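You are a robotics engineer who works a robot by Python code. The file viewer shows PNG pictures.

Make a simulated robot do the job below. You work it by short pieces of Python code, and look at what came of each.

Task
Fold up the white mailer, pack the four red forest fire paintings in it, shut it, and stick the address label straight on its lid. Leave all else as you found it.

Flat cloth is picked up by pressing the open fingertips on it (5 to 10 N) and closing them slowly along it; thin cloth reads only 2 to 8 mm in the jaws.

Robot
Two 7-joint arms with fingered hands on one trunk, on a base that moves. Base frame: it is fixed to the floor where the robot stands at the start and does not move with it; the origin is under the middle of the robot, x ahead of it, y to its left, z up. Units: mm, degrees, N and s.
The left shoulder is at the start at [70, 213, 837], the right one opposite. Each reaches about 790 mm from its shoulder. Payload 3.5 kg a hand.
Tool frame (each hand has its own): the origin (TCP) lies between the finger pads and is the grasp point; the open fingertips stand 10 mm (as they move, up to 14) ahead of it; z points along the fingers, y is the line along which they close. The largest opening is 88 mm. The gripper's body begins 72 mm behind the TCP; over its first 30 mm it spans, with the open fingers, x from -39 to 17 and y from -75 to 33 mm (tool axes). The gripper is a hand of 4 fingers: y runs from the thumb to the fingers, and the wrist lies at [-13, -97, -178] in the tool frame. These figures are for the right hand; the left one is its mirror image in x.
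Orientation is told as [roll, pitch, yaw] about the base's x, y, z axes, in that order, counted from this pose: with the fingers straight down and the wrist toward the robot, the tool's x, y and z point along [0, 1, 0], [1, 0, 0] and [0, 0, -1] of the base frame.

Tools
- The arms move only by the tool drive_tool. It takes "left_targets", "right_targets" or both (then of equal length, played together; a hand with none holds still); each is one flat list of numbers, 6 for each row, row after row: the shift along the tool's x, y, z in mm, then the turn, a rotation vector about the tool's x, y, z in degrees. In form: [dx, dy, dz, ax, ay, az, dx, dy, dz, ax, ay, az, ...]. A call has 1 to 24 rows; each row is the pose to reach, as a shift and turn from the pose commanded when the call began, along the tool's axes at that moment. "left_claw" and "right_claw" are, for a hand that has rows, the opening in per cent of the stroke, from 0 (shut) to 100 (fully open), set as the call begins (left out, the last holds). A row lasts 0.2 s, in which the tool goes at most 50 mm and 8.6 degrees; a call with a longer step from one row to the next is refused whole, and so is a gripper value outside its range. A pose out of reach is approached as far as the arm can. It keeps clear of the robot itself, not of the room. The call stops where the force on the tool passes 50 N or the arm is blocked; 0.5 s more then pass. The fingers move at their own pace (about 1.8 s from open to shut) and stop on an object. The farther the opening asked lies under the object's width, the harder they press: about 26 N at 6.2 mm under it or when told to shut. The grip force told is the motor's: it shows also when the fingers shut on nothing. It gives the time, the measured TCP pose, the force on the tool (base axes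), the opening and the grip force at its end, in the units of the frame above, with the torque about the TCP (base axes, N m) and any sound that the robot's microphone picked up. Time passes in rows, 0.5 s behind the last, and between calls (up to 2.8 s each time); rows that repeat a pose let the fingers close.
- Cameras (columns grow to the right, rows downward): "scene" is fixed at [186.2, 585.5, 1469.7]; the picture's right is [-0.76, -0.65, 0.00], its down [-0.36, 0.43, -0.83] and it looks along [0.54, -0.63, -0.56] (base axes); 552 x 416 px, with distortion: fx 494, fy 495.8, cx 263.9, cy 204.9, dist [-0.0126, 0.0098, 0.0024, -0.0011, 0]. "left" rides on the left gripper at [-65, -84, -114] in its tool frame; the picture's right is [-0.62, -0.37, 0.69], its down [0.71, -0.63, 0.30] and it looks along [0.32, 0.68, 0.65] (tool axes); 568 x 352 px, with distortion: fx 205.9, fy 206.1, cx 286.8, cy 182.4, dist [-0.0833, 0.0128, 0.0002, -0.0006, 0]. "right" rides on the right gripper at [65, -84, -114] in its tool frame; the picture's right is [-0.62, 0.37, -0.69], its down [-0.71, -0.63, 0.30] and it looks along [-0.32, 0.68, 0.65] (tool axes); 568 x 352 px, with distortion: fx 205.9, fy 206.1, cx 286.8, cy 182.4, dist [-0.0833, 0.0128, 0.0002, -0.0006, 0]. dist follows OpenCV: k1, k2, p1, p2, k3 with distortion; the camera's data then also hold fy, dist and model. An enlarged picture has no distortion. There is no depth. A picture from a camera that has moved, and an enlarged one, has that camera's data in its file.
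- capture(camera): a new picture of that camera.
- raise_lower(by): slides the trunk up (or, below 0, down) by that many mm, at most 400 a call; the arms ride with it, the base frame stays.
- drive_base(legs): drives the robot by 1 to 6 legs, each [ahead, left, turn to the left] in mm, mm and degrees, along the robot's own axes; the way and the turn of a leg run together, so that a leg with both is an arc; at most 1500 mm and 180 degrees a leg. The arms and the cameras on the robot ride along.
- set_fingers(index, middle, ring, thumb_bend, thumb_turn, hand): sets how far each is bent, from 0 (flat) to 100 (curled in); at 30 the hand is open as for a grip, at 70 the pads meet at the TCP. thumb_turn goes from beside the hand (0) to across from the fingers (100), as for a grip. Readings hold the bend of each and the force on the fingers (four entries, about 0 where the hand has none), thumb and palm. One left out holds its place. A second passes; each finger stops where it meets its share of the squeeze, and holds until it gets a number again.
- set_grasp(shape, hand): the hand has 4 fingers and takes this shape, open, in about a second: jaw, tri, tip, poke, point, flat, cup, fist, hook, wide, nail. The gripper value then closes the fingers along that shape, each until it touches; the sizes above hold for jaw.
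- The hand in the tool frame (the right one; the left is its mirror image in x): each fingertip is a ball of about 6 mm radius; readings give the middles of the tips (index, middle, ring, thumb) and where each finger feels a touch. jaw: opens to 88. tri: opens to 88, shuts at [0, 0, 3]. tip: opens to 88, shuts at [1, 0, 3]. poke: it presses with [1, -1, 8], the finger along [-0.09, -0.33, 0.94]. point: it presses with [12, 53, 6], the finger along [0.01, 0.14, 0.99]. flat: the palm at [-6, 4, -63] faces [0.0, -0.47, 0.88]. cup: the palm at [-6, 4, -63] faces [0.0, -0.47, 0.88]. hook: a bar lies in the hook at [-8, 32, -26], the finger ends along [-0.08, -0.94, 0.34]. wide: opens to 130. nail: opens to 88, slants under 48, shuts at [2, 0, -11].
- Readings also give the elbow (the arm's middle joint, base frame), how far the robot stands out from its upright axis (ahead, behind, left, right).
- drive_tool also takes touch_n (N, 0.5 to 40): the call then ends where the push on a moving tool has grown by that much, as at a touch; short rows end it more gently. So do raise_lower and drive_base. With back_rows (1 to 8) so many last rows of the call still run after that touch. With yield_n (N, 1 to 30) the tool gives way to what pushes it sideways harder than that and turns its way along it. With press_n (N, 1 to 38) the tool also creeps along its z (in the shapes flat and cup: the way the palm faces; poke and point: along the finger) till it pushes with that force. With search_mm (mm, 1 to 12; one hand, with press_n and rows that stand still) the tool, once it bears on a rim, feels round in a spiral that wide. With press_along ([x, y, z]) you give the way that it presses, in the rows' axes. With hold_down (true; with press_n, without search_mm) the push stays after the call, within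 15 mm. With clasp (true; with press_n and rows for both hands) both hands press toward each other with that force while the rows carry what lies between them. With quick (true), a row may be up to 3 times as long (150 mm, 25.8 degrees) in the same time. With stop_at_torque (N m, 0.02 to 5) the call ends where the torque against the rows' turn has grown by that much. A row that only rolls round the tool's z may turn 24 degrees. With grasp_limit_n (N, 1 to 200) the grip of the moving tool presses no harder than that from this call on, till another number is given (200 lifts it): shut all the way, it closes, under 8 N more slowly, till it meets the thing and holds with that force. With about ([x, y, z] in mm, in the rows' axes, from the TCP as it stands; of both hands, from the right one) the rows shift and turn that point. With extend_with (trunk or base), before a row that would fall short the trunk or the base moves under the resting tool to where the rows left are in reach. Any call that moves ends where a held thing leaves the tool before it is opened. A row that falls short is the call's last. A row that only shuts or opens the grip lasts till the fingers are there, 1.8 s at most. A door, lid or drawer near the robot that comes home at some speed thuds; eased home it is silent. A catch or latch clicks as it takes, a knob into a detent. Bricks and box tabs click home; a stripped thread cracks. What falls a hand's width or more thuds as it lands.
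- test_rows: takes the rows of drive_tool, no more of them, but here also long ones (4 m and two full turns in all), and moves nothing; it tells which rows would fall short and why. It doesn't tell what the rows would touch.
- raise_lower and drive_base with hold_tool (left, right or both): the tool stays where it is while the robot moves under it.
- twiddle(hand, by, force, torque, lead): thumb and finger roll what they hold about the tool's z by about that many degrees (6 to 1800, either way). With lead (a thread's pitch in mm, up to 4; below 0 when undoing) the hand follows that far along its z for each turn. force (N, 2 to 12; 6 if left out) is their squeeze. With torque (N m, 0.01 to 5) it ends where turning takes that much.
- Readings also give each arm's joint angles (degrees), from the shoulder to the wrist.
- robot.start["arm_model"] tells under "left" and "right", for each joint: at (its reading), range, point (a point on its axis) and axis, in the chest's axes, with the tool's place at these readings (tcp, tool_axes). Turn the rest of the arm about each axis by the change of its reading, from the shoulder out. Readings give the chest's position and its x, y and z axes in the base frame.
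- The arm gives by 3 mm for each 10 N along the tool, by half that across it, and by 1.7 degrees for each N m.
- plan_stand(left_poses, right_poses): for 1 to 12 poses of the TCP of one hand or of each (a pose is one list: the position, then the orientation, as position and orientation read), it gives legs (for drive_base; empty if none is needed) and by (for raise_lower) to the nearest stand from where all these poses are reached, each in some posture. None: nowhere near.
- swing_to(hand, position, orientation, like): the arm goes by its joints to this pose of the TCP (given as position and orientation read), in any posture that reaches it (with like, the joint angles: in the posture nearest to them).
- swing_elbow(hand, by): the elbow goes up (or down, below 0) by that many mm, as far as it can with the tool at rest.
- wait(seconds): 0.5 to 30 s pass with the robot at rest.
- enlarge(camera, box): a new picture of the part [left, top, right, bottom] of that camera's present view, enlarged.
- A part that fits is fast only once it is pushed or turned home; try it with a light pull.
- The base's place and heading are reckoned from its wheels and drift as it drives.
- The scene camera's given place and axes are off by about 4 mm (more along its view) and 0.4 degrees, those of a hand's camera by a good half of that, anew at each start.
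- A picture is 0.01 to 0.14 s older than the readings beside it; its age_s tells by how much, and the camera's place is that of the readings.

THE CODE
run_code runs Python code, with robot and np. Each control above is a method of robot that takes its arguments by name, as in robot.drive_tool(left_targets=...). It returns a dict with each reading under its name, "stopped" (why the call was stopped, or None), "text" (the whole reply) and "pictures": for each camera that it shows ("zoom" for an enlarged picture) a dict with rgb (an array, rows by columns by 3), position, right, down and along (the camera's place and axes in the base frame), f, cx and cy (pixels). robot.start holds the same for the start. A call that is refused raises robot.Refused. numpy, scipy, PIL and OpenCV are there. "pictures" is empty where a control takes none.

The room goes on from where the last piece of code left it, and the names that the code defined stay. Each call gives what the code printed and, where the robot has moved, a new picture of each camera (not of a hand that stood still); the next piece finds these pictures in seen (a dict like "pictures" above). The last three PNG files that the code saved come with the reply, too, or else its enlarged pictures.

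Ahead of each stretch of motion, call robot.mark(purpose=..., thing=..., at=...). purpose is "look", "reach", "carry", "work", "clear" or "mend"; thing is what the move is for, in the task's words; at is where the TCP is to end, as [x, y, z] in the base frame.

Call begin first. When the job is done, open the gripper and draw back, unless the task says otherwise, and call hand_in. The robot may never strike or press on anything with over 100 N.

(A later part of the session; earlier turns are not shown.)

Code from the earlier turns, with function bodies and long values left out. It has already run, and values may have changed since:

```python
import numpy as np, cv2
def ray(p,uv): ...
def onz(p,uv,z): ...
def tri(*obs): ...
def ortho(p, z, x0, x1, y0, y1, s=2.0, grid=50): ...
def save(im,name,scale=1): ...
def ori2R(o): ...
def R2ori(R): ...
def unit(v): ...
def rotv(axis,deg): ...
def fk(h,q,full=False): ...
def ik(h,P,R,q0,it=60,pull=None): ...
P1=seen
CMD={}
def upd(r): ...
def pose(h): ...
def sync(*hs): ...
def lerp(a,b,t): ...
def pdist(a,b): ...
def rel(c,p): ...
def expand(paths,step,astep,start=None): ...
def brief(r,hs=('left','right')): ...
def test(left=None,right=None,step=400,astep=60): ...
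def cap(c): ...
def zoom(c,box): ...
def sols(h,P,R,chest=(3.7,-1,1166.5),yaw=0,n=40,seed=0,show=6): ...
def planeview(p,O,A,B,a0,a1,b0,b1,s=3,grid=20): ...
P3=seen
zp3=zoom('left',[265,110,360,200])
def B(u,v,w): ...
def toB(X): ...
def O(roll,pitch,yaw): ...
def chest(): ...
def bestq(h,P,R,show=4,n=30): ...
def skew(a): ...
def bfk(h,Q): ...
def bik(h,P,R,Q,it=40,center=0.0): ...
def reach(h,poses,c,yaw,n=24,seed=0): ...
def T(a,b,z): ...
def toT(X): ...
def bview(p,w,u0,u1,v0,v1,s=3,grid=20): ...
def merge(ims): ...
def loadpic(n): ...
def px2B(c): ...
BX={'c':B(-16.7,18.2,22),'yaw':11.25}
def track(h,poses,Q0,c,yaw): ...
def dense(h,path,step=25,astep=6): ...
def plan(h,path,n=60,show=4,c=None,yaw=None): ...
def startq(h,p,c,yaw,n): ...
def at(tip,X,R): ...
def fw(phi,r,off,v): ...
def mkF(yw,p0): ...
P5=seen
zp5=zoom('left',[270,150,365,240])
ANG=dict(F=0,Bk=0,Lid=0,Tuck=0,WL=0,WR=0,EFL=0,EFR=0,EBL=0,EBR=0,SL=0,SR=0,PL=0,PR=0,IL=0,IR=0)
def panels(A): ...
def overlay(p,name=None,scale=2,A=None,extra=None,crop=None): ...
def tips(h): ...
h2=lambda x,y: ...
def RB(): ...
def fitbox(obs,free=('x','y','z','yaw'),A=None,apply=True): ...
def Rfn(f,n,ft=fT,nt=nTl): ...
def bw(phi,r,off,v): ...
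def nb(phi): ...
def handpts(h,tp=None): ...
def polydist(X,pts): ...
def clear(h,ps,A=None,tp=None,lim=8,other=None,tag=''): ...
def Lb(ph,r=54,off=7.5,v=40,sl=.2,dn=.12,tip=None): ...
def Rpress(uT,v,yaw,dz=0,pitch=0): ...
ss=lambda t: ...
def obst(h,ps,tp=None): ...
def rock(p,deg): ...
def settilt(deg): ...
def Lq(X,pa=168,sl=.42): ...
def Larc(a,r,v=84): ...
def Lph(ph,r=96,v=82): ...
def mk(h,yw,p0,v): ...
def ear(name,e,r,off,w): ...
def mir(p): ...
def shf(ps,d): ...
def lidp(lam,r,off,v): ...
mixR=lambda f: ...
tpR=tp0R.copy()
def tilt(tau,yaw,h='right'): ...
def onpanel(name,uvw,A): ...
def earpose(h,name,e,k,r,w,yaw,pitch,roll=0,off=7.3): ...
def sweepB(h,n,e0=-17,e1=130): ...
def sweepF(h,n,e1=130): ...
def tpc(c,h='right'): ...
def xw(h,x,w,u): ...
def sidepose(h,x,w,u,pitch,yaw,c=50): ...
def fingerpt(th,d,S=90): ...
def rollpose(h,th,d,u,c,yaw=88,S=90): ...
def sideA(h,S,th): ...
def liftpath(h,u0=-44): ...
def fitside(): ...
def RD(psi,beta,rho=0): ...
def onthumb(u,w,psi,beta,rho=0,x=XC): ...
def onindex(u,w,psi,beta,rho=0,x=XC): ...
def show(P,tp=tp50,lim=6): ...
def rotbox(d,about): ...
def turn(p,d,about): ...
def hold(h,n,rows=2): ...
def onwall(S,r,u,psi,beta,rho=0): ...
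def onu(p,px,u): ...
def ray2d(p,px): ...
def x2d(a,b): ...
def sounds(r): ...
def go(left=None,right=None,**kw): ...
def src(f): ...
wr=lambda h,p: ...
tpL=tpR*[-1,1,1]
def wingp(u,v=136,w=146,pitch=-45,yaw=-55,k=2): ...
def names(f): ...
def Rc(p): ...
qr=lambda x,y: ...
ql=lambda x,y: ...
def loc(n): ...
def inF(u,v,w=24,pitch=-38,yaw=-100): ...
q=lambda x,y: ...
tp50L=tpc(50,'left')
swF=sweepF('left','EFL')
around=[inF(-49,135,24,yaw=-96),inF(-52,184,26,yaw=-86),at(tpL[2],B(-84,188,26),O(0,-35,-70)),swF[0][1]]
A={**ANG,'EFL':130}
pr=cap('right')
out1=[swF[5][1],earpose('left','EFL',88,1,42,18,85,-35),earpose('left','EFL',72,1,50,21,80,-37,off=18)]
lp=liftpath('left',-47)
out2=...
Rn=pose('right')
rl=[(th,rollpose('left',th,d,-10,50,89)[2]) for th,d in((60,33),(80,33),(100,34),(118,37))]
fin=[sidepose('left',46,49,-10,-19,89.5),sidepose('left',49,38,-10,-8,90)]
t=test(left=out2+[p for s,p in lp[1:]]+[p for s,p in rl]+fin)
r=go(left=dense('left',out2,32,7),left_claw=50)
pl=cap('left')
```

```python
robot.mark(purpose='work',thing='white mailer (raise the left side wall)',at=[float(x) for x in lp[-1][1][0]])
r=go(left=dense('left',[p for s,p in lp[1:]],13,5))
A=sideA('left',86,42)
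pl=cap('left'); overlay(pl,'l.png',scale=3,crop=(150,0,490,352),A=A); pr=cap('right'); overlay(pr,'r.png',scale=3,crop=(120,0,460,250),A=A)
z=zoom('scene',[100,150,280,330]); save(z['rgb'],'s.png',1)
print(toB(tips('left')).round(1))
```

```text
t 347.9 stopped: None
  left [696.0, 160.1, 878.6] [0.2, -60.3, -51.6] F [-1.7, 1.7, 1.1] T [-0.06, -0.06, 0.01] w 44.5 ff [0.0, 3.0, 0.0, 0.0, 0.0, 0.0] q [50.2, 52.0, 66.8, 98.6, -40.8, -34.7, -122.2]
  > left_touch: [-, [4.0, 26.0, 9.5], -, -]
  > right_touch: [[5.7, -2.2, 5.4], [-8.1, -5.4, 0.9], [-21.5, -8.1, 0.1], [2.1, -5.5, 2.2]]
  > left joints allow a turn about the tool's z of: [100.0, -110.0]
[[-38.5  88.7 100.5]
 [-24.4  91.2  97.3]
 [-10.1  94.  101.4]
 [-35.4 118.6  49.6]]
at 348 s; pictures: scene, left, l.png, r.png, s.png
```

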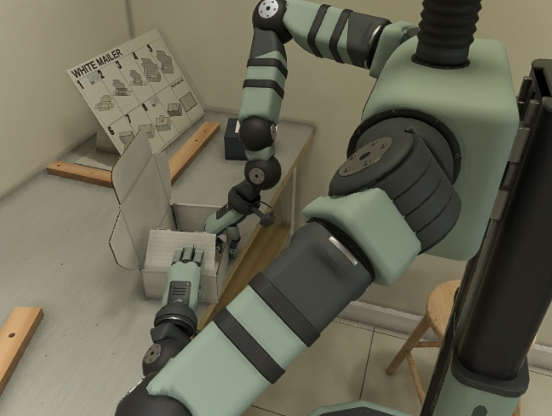

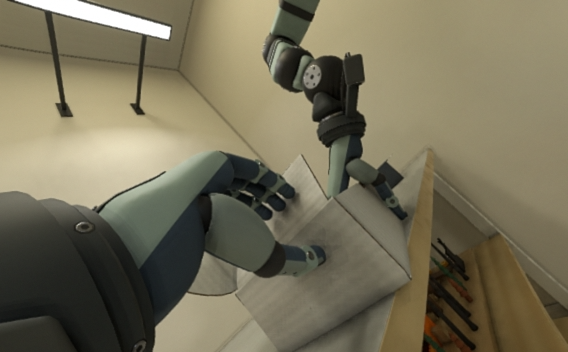

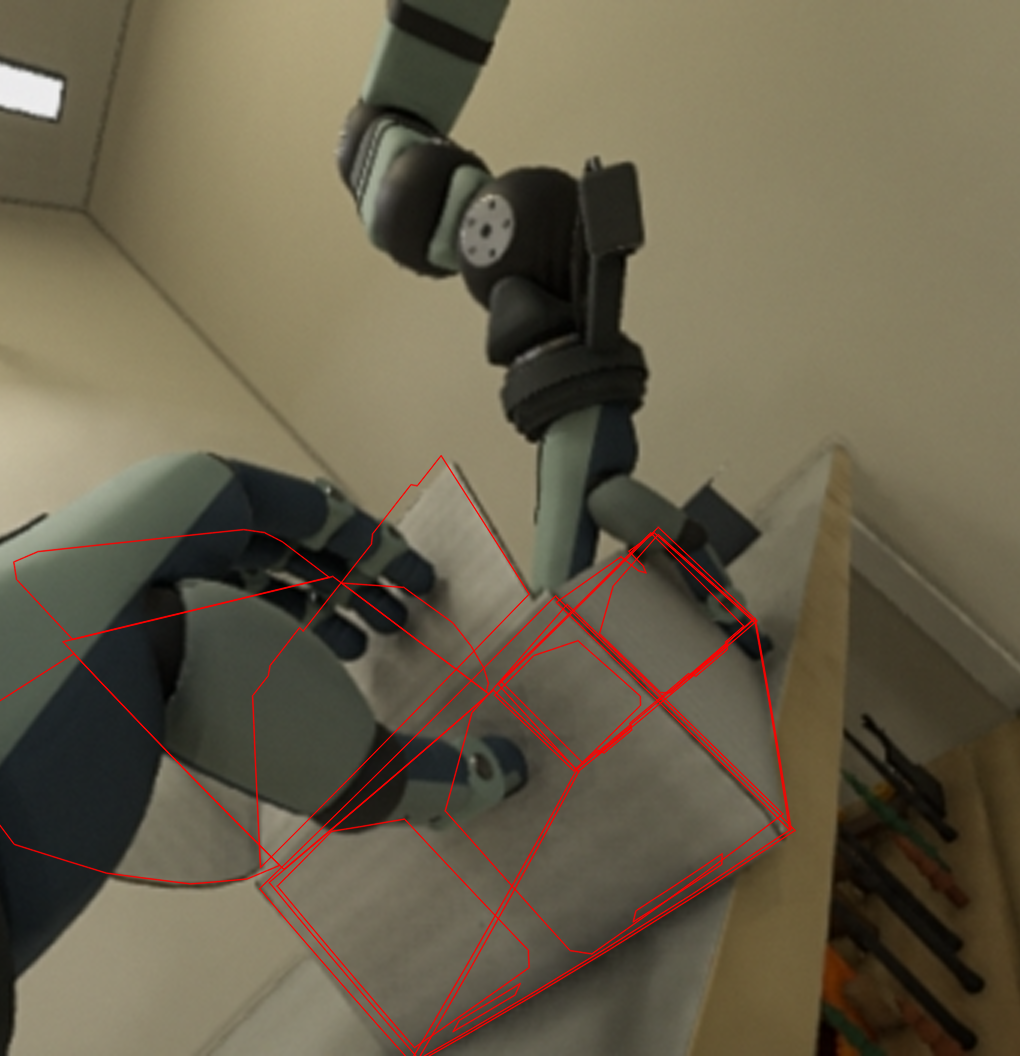

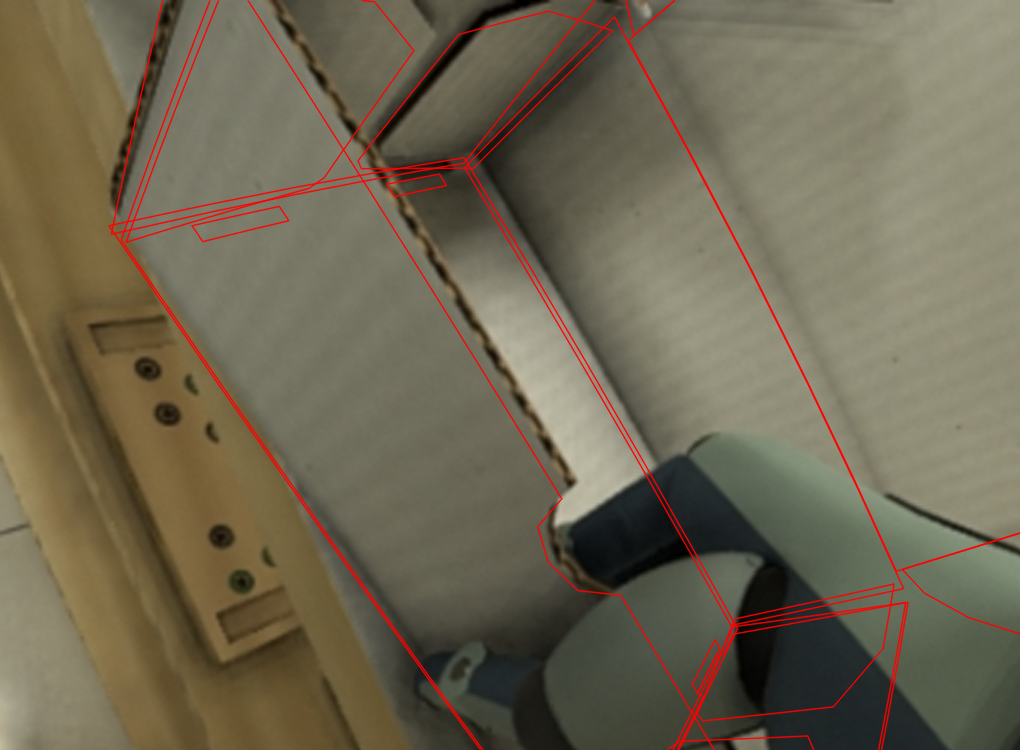

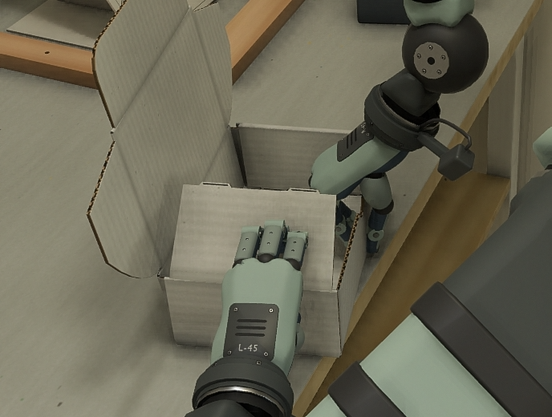

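```python
robot.mark(purpose='work',thing='white mailer (roll the left inner wall over the ears)',at=[float(x) for x in fin[-1][0]])
r=go(left=dense('left',[p for s,p in rl],7,4),touch_n=8)
A=sideA('left',90,118)
pl=cap('left'); overlay(pl,'l.png',scale=3,crop=(150,0,490,352),A=A); pr=cap('right'); overlay(pr,'r.png',scale=3,crop=(120,0,460,250),A=A)
z=zoom('scene',[120,190,260,320]); save(z['rgb'],'s.png',1.5)
print(toB(tips('left')).round(1))
```

```text
t 350.5 stopped: None
  left [718.2, 155.2, 848.9] [0.0, -33.3, -54.5] F [-0.6, 0.9, 4.4] T [-0.05, -0.08, 0.0] w 44.4 ff [0.6, 2.7, 0.0, 0.0, 0.8, 0.0] q [69.8, 50.8, 61.3, 106.6, -11.6, -13.3, -121.8]
  > left_touch: [[-5.0, 23.5, 5.8], [8.4, 25.1, 6.5], -, [0.5, -23.9, 5.6]]
  > right_touch: [[6.1, -1.8, 5.4], [-9.5, -5.7, 0.4], [-20.6, -8.1, -0.6], [2.0, -6.1, 1.9]]
  > left joints allow a turn about the tool's z of: [120.0, -90.0]
[[-24.2  64.5  59.7]
 [ -9.4  65.1  58.7]
 [  4.9  66.1  62.2]
 [-19.5 112.6  28. ]]
at 351 s; pictures: scene, left, l.png, r.png, s.png
```

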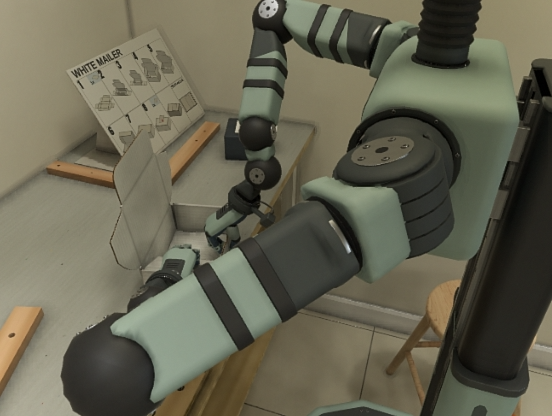

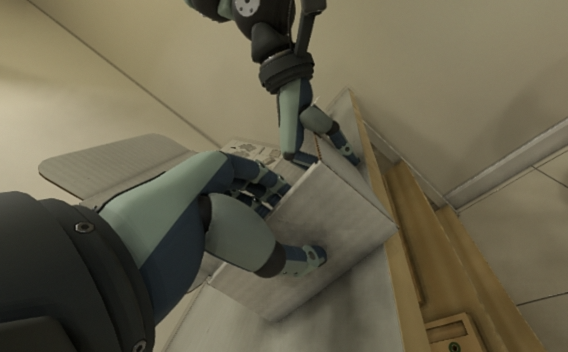

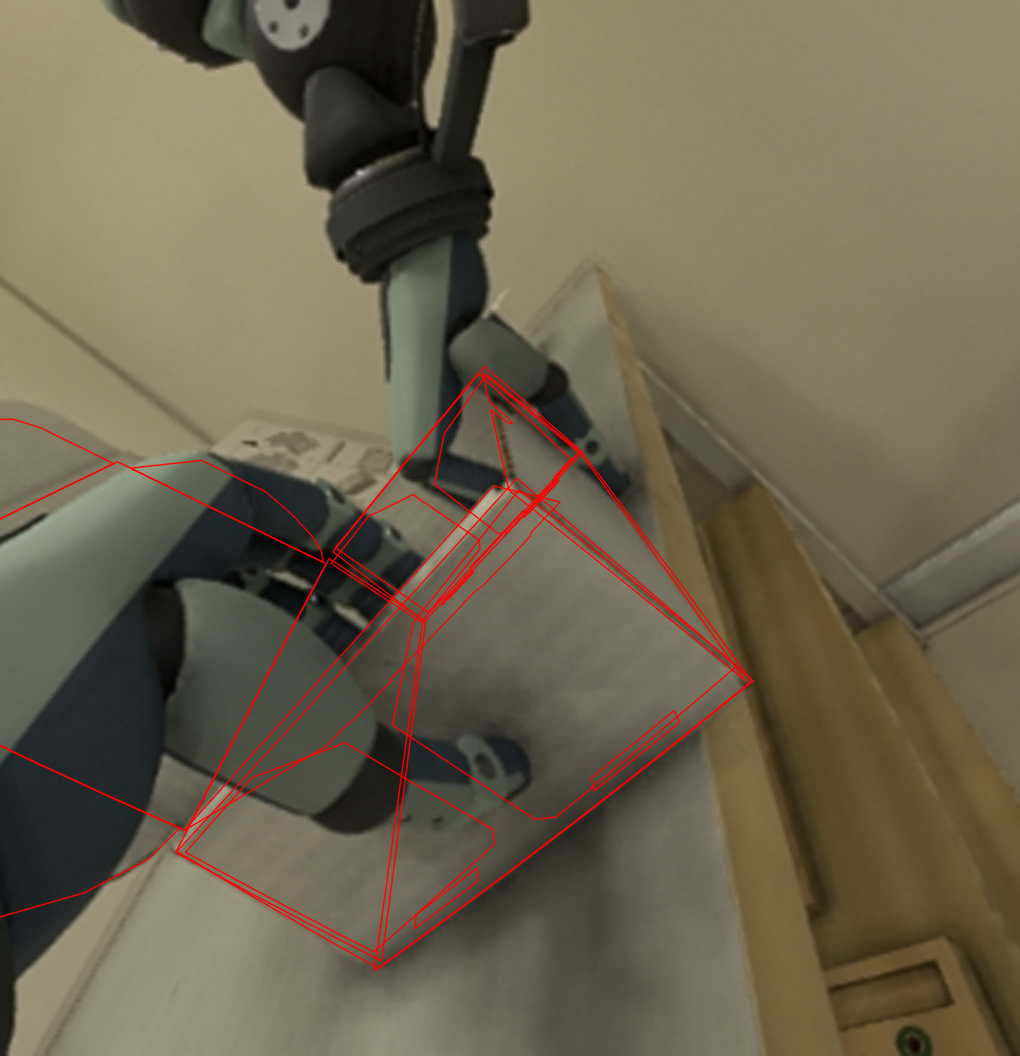

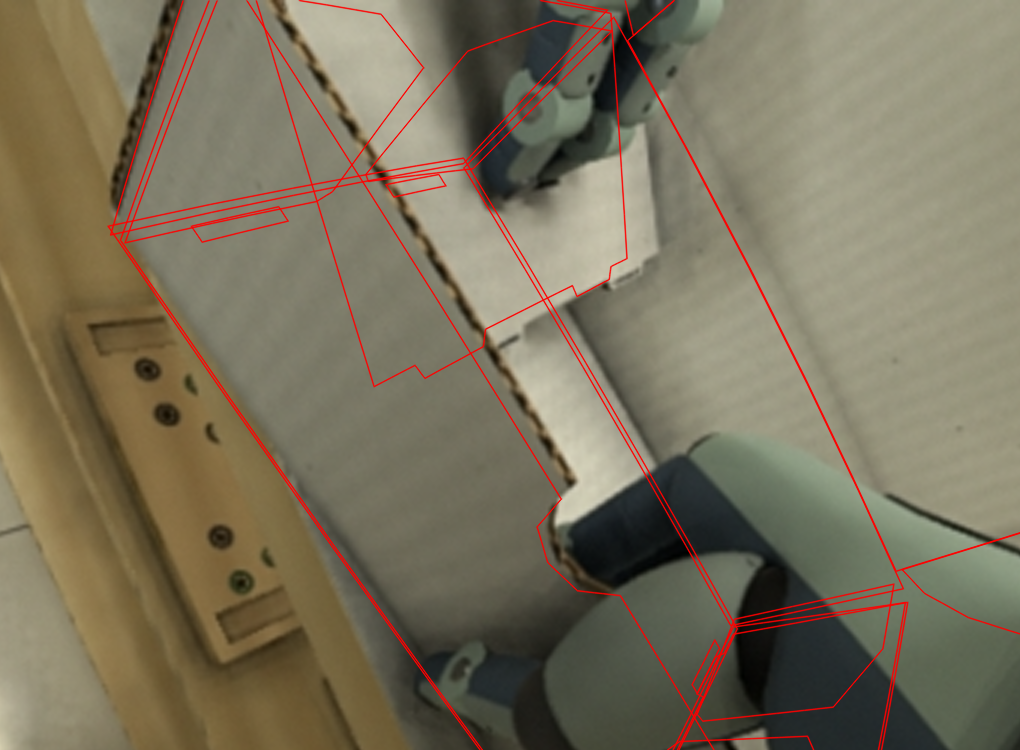

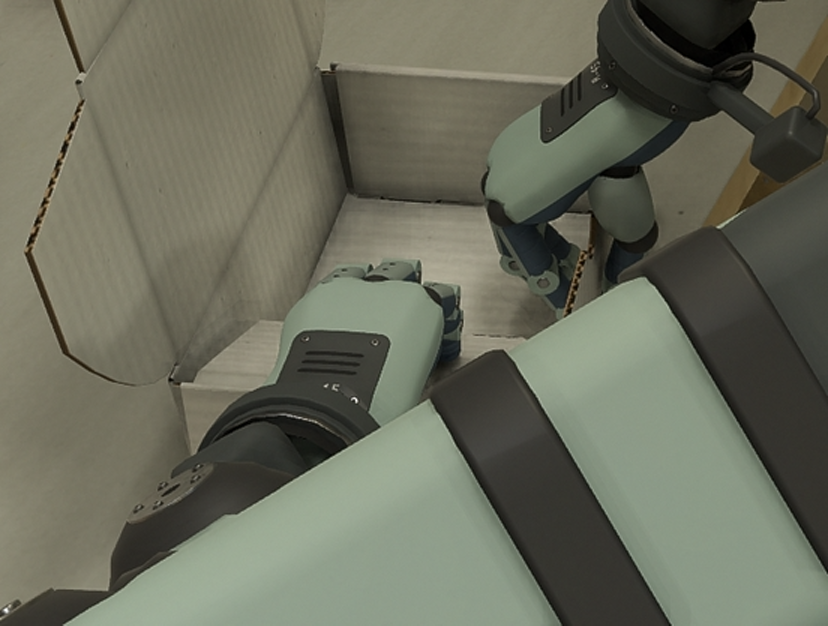

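```python
r=go(left=dense('left',fin,7,4),touch_n=8)
print(toB(tips('left')).round(1))
if not r['stopped']:
    p22=at(tpc(22,'left')[3],xw('left',-8,28,-17),O(0,-6,-90)); print(toB(p22[0]))
    r=go(left=[lerp(CMD['left'],p22,f) for f in(.25,.5,.75,1,1)],left_claw=22)
    print(toB(tips('left')).round(1))
pr=cap('right'); overlay(pr,'r.png',scale=3,crop=(120,0,460,250),A=sideA('left',90,165))
z=zoom('scene',[120,190,260,320]); save(z['rgb'],'s.png',1.5)
```

```text
t 352.0 stopped: None
  left [721.4, 151.8, 838.6] [0.0, -7.9, -55.3] F [-0.6, 0.3, 1.7] T [-0.05, -0.05, 0.01] w 44.0 ff [0.9, 0.9, 0.0, 0.0, 0.9, 0.0] q [85.1, 40.5, 59.7, 111.0, 15.2, 4.3, -106.9]
  > left_touch: [[-5.0, 23.5, 5.7], [9.0, 23.8, 7.6], -, [0.2, -23.1, 4.7]]
  > right_touch: [[6.3, -1.8, 5.0], [-9.3, -6.1, 1.3], [-21.0, -7.9, 0.2], [2.0, -5.9, 1.3]]
  > left joints allow a turn about the tool's z of: [120.0, -60.0]
[[-23.2  58.4  37.6]
 [ -9.1  57.4  36.2]
 [  5.3  56.6  39.8]
 [-18.1 114.3  29.1]]
[-17.          99.05233806  32.04138797]
t 353.5 stopped: None
  left [716.3, 163.0, 833.0] [0.2, -5.7, -55.4] F [-3.0, 1.4, 1.1] T [0.02, 0.01, 0.01] w 24.6 ff [3.6, 1.0, 0.0, 0.0, 7.3, 0.0] q [86.0, 40.8, 58.6, 110.8, 16.6, 4.3, -107.0]
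  > left_touch: [[-4.5, 11.3, 3.0], [9.3, 11.6, 3.7], -, [-1.4, -10.4, 1.7]]
  > right_touch: [[6.1, -2.3, 5.7], [-9.1, -6.5, 1.3], [-20.9, -7.9, 0.5], [2.6, -5.5, 2.0]]
  > left joints allow a turn about the tool's z of: [120.0, -60.0]
[[-21.2  82.5  30.2]
 [ -7.1  82.1  29.5]
 [  6.9  79.3  33. ]
 [-16.8 112.6  27.5]]
at 354 s; pictures: scene, left, r.png, s.png
```

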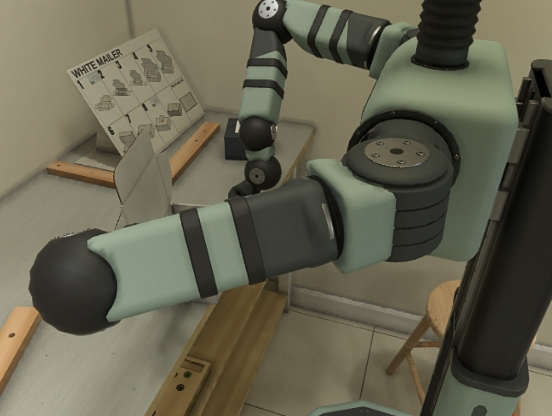

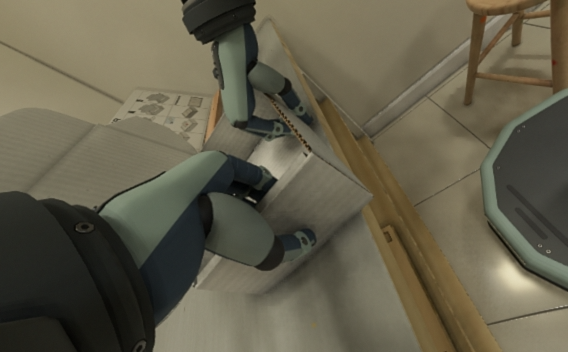

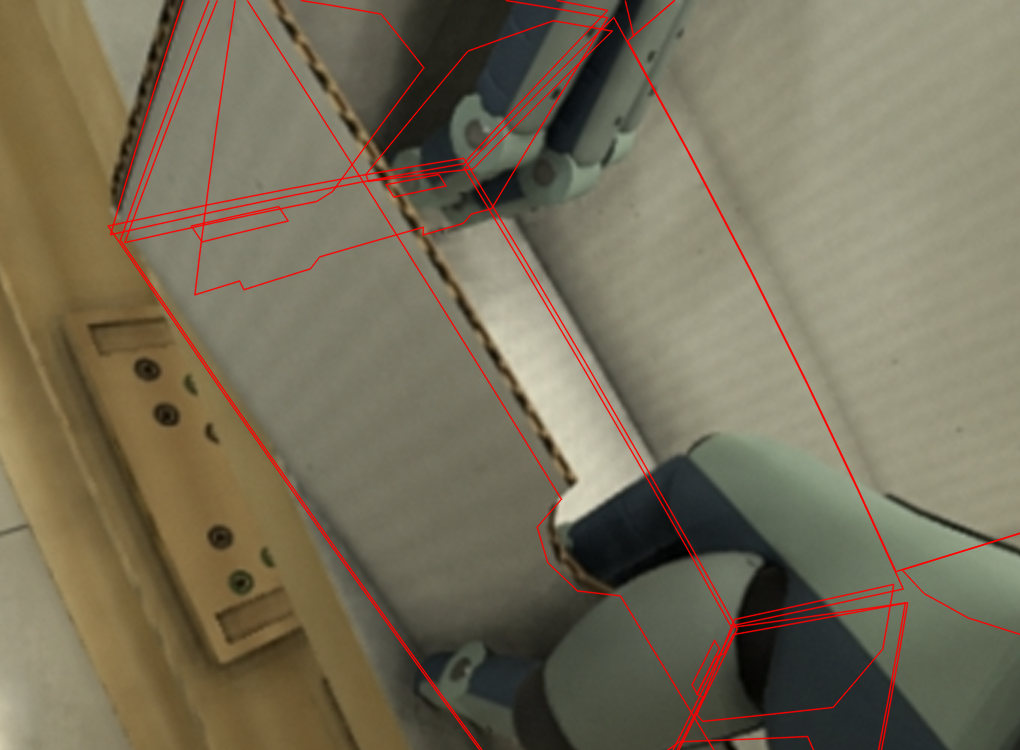

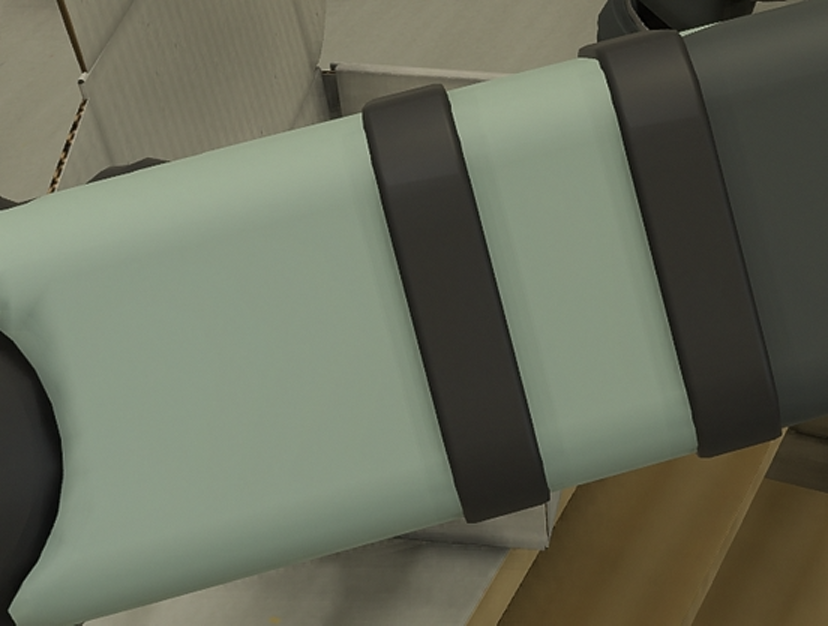

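```python
print(toB(CMD['left'][0]))
p0=(B(-17,103.2,30.5),O(0,-4,-90))
robot.mark(purpose='work',thing='white mailer (press the left tabs into their slots)',at=[float(x) for x in p0[0]])
r=go(left=[lerp(CMD['left'],p0,f) for f in(.3,.6,1)]+[p0]*14,left_claw=0)
print(toB(tips('left')).round(1))
pr=cap('right'); overlay(pr,'r.png',scale=3,crop=(120,0,460,250),A=sideA('left',90,180))
z=zoom('right',[200,10,320,100]); save(z['rgb'],'s.png',1.5)
```

```text
[-17.          99.05233806  32.04138797]
  off left 3.3 0.5
t 357.3 stopped: None
  left [715.6, 168.1, 832.1] [0.2, -3.9, -55.1] F [0.6, 2.5, 0.4] T [0.04, 0.03, 0.18] w 8.0 ff [18.1, 4.9, 1.2, 0.0, 25.6, 0.0] q [87.0, 40.3, 58.3, 110.8, 18.3, 4.7, -105.7]
  > left_mean force: [-2.42, 1.15, 2.05]
  > left_touch: [[-11.8, 2.7, 0.7], [10.0, 4.4, 1.2], [22.2, 3.9, -2.4], [0.0, -6.0, 2.0]]
  > right_mean force: [-0.7, -2.96, 23.23]
  > right_touch: [[6.6, -1.0, 5.1], [-8.5, -6.1, 1.4], [-20.7, -8.5, 0.3], [1.7, -5.8, 2.8]]
  > left joints allow a turn about the tool's z of: [120.0, -60.0]
[[-25.9  96.5  27.3]
 [ -4.7  95.4  28.4]
 [  7.6  94.1  30.9]
 [-14.1 111.6  27.7]]
at 357 s; pictures: scene, left, r.png, s.png
```

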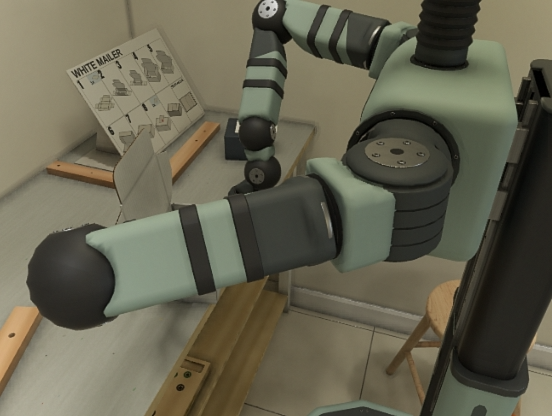

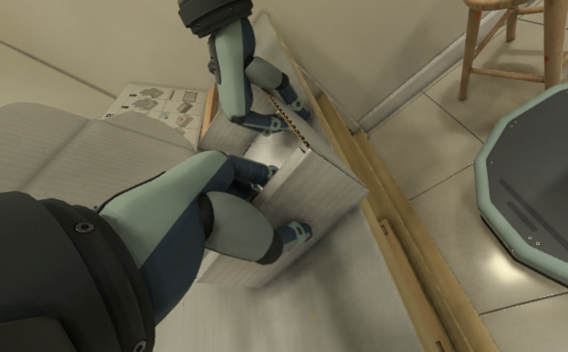

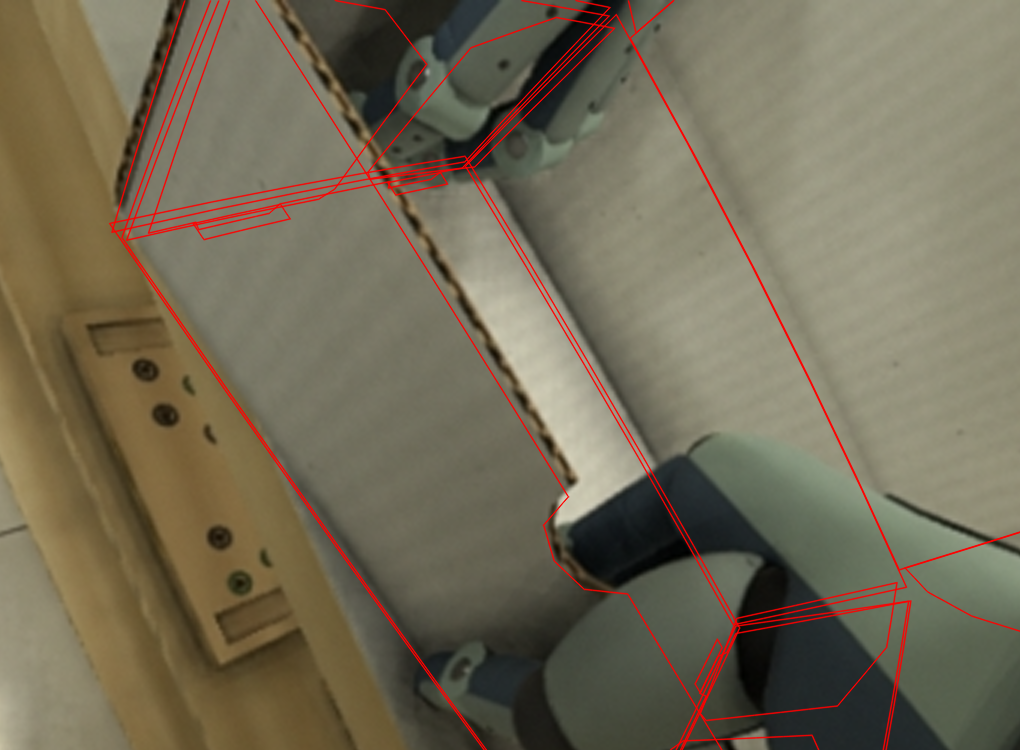

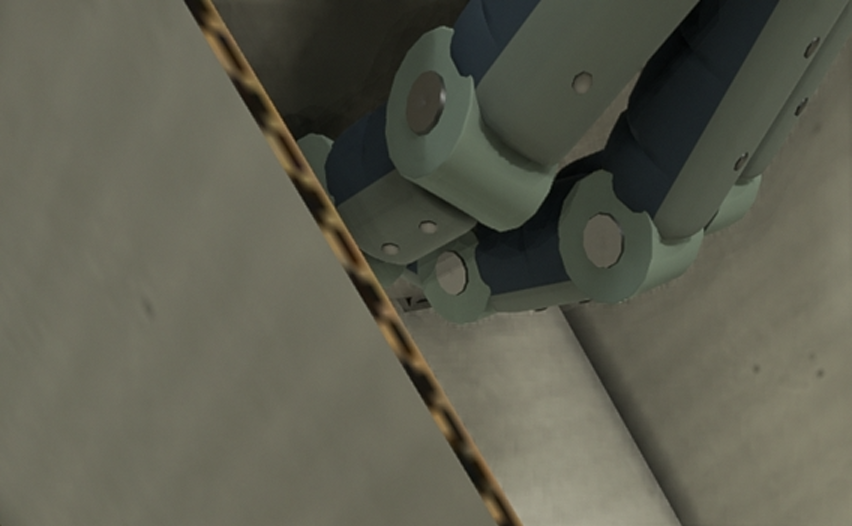

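```python
Lq=pose('left'); Rq=pose('right')
c0=BX['c'].copy(); dyaw=21.6-BX['yaw']; c1=T(800,-168,c0[2])
def carry(p,f,dz):
    q=turn(p,dyaw*f,c0); return (q[0]+(c1-c0)*f+[0,0,dz],q[1])
Rb=(Rq[0]+[0,0,1.5],Rq[1])
fs=[(0,2),(.1,4),(.3,4),(.5,4),(.7,4),(.9,3.5),(1,2),(1,0)]
Lp=[carry(Lq,f,dz) for f,dz in fs]; Rp_=[carry(Rb,f,dz) for f,dz in fs]
CMD['right']=(Rq[0]-[0,0,7.0],Rq[1]); sync('left')
t=test(left=[Lp[-1]],right=[Rp_[-1]]); print(t['text'][:50])
robot.mark(purpose='carry',thing='white mailer (back from the table edge)',at=[float(x) for x in Rp_[-1][0]])
r=go(left=Lp,right=Rp_)
BX['c']=c1; BX['yaw']=21.6; ANG.update({'SL':90,'PL':85,'IL':95,'EFL':90,'EBL':90,'SR':90,'PR':85,'IR':95})
print(toB(pose('left')[0]),toB(pose('right')[0]))
r=go(left=[CMD['left']]*4,left_claw=32)
pl=cap('left'); overlay(pl,'l.png',scale=3,crop=(150,30,490,352)); pr=cap('right'); overlay(pr,'r.png',scale=3,crop=(120,0,460,352))
```

```text
every row is in reach
left fingertips at the last pose, as now bent (base frame): [[745.0, 216.0, 830.0], [765.0, 223.0, 831.0], [778.0, 226.0, 833.0], [751.0, 235.0, 830.0]]
right fingertips at the last pose, as now bent (base frame): [[754.0, 97.0, 809.0], [759.0, 84.0, 810.0], [764.0, 73.0, 813.0], [746.0, 91.0, 810.0]]
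every row is in reach
left fingertips at the last 
t 359.3 stopped: None
  left [755.9, 228.3, 831.5] [0.3, -3.7, -68.0] F [1.6, 1.4, 3.1] T [0.01, 0.01, 0.04] w 8.2 ff [14.6, 5.4, 2.5, 0.1, 23.1, 0.0] q [90.8, 37.0, 54.9, 92.2, 19.9, -20.8, -118.0]
  right [756.1, 94.2, 812.2] [0.3, 6.6, 32.0] F [1.0, -0.3, 4.9] T [0.08, -0.02, 0.1] w 0.1 ff [21.1, 5.5, 2.3, 0.1, 26.0, 0.1] q [98.1, 5.3, 46.9, 111.1, 46.7, 36.8, -0.8]
  > left_touch: [[-9.5, 4.0, 2.1], [8.3, 3.9, 1.1], [22.7, 5.4, -0.5], [-0.2, -6.0, 1.7]]
  > right_touch: [[5.0, -1.3, 3.9], [-10.3, -4.3, 1.0], [-22.0, -7.6, -0.9], [2.1, -5.4, 2.3]]
  > left joints allow a turn about the tool's z of: [120.0, -130.0]
  > right joints allow a turn about the tool's z of: [70.0, -190.0]
[-13.13911894 102.00262235  28.70001   ] [-62.31866616 -22.75402931   9.40001   ]
t 362.1 stopped: None
  left [753.4, 227.0, 831.9] [0.2, -3.7, -68.0] F [0.6, 0.8, 0.1] T [-0.01, 0.06, 0.01] w 27.3 ff [0.0, 0.0, 0.0, 0.0, 0.0, 0.0] q [90.8, 37.1, 54.8, 92.5, 19.9, -20.6, -118.1]
  > left_mean force: [0.37, 0.3, 0.68]
  > right_mean force: [0.22, -0.33, 5.68]
  > right_touch: [[4.7, -1.6, 3.1], [-9.0, -5.3, 1.3], [-22.1, -7.1, -1.1], [2.1, -5.0, 1.7]]
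  > left joints allow a turn about the tool's z of: [120.0, -130.0]
  resync left
at 362 s; pictures: scene, right, left, l.png, r.png
```

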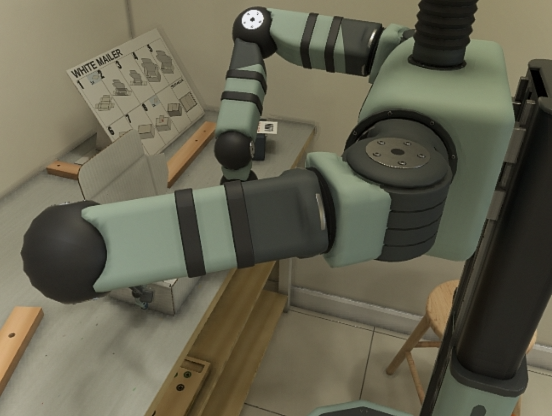

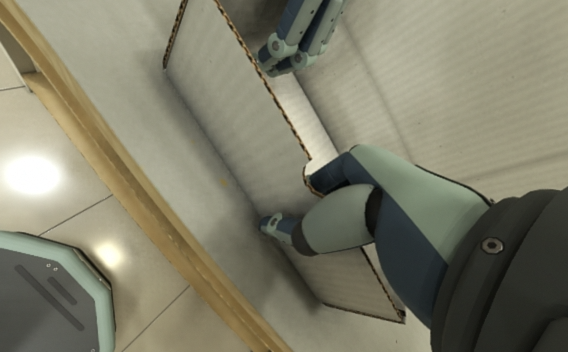

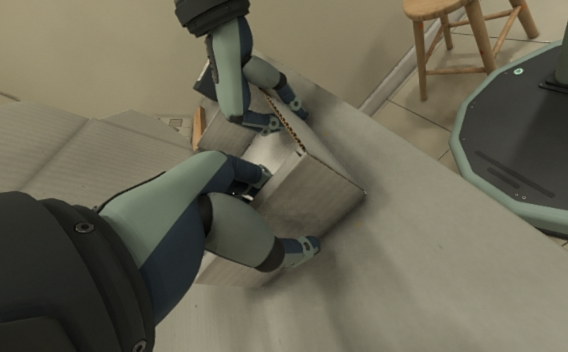

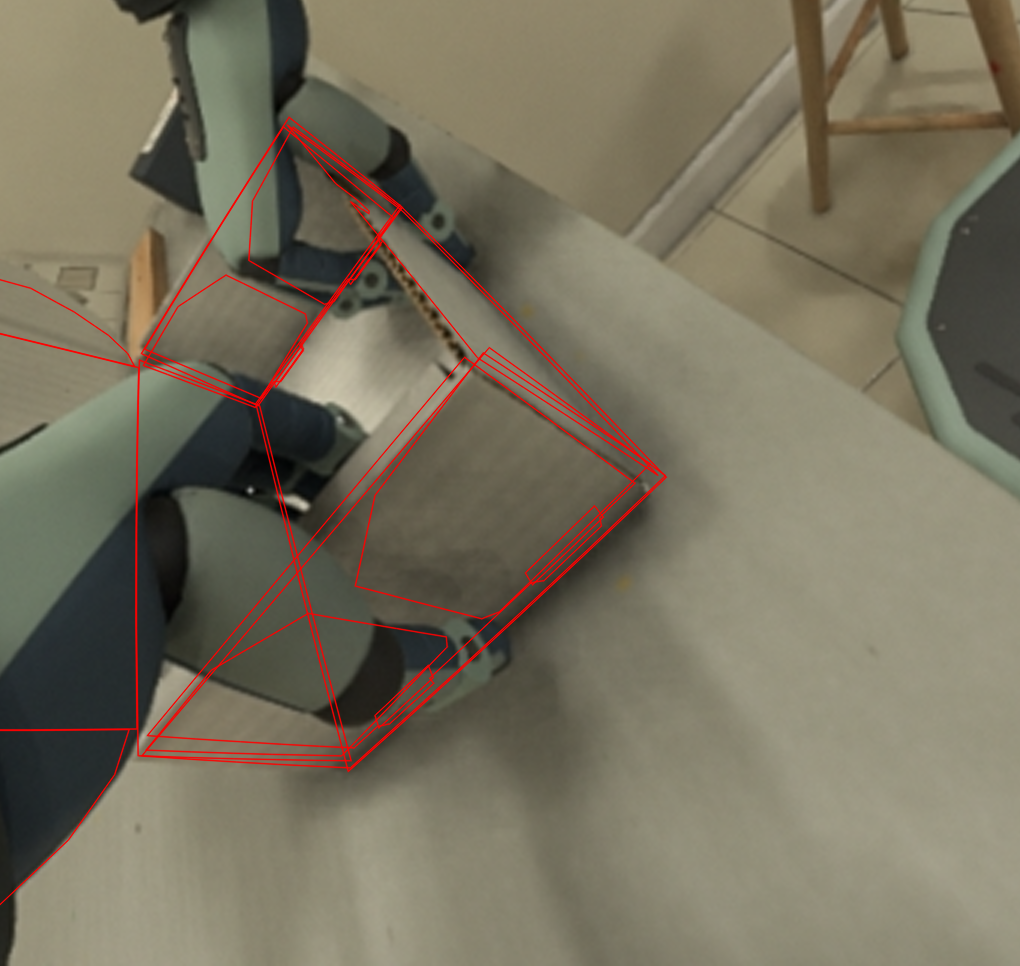

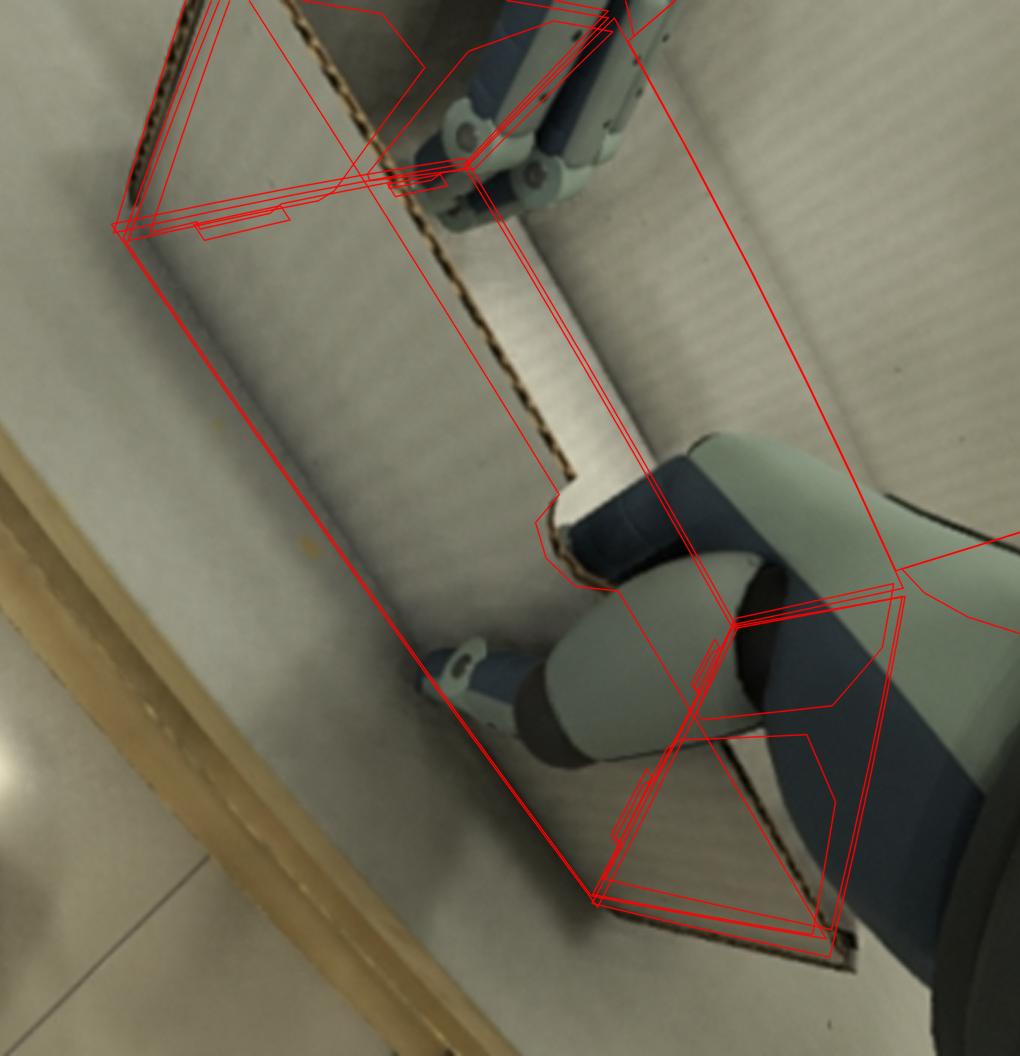

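```python
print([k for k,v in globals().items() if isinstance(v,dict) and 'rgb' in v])
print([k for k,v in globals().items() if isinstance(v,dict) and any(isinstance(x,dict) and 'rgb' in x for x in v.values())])
save(zp3['rgb'],'a.png',2); save(zp5['rgb'],'b.png',2)
print(toT(np.array(zp3['position'])),toT(np.array(zp5['position'])))
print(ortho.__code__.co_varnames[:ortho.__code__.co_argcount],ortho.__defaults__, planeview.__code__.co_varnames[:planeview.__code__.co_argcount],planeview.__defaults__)
```

```text
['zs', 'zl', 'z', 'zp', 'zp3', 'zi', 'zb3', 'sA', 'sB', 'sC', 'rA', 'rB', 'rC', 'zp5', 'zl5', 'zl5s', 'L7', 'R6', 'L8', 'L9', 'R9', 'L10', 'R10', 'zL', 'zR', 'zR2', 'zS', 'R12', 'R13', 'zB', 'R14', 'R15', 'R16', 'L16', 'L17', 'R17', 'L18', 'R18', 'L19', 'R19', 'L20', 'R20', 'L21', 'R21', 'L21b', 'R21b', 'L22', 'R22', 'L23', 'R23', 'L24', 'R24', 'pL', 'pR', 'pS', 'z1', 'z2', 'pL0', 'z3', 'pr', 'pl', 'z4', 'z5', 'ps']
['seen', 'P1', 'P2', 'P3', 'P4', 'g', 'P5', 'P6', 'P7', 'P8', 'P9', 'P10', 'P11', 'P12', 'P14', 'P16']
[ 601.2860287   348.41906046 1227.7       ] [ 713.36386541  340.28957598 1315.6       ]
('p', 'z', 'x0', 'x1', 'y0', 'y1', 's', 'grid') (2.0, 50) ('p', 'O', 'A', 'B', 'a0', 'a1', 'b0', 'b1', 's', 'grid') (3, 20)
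at 362 s; pictures: a.png, b.png
```

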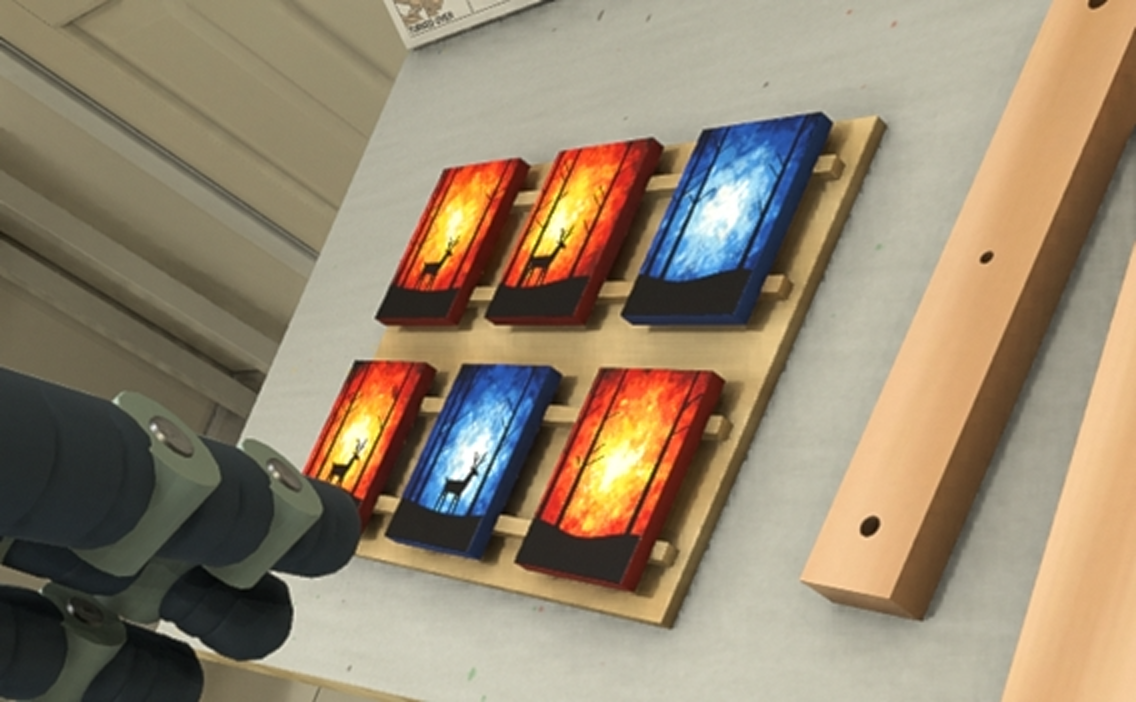

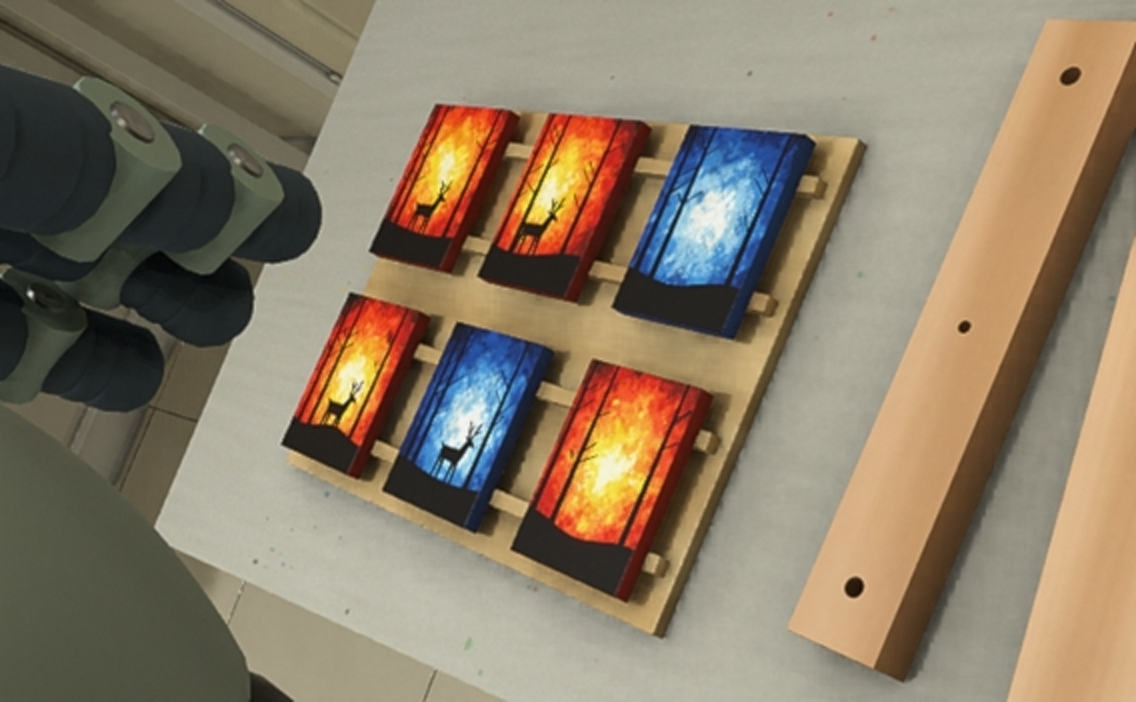

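```python
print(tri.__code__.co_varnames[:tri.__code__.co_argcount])
def tri2(obs):
    A=np.zeros((3,3)); b=np.zeros(3)
    for p,px in obs:
        o,v=ray(p,px); M=np.eye(3)-np.outer(v,v); A+=M; b+=M@o
    X=np.linalg.solve(A,b); return X,max(np.linalg.norm(np.cross(X-ray(p,px)[0],ray(p,px)[1])) for p,px in obs)
hh=lambda x,y:(x/2-.25,y/2-.25)
pts={'FRfl':((516,563),(511,548)),'FRfr':((617,584),(612,596)),'FRbr':((713,372),(698,385)),'FRbl':((599,368),(593,360)),
 'BLfl':((375,319),(369,250)),'BLfr':((448,320),(441,267)),'BLbr':((519,158),(505,108)),'BLbl':((444,168),(437,104)),
 'BMfl':((486,317),(478,276)),'BMfr':((572,319),(564,296)),'BMbr':((651,138),(637,120)),'BMbl':((556,151),(550,114)),
 'FLbr':((424,362),(417,312)),'FLbl':((355,360),(349,293)),'FRfr_bot':((632,591),(627,601)),'board_fr':((662,622),(654,634)),'board_br':((878,116),(858,138)),'board_fr_bot':((671,628),(662,638)),'bar':((802,580),(789,627))}
for k,(a,b) in pts.items():
    X,e=tri2([(zp3,hh(*a)),(zp5,hh(*b))]); print(k,toT(X).round(),round(e,1),'| on z=830',toT(onz(zp3,hh(*a),830)).round(),toT(onz(zp5,hh(*b),830)).round())
save(P5['left']['rgb'],'a.png',2); save(P3['left']['rgb'],'b.png',2); save(P1['left']['rgb'],'c.png',2)
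```

```text
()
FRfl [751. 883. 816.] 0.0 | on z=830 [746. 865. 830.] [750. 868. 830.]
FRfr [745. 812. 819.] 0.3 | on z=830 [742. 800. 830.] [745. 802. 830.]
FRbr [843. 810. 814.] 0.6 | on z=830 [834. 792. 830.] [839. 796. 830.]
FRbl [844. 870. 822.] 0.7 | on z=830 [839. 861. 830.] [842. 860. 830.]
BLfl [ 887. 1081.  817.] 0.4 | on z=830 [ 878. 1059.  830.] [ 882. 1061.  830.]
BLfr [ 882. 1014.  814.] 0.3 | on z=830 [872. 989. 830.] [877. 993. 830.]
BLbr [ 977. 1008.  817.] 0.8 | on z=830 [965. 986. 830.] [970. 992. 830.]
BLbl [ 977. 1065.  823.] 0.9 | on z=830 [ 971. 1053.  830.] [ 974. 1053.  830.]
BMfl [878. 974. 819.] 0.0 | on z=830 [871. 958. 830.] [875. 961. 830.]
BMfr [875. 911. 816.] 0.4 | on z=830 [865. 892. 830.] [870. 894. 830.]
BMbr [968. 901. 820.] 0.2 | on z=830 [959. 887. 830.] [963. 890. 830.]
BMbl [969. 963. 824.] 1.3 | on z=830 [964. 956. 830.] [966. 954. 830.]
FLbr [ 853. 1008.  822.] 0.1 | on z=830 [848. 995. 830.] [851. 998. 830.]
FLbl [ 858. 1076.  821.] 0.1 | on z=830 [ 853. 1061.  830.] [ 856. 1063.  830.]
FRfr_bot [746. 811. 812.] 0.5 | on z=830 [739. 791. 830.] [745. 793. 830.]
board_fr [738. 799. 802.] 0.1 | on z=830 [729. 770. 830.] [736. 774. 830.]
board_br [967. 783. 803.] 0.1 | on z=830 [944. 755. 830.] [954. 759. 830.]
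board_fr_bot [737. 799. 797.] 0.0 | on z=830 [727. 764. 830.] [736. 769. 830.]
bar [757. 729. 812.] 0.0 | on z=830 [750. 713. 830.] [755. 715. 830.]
at 362 s; pictures: a.png, b.png, c.png
```

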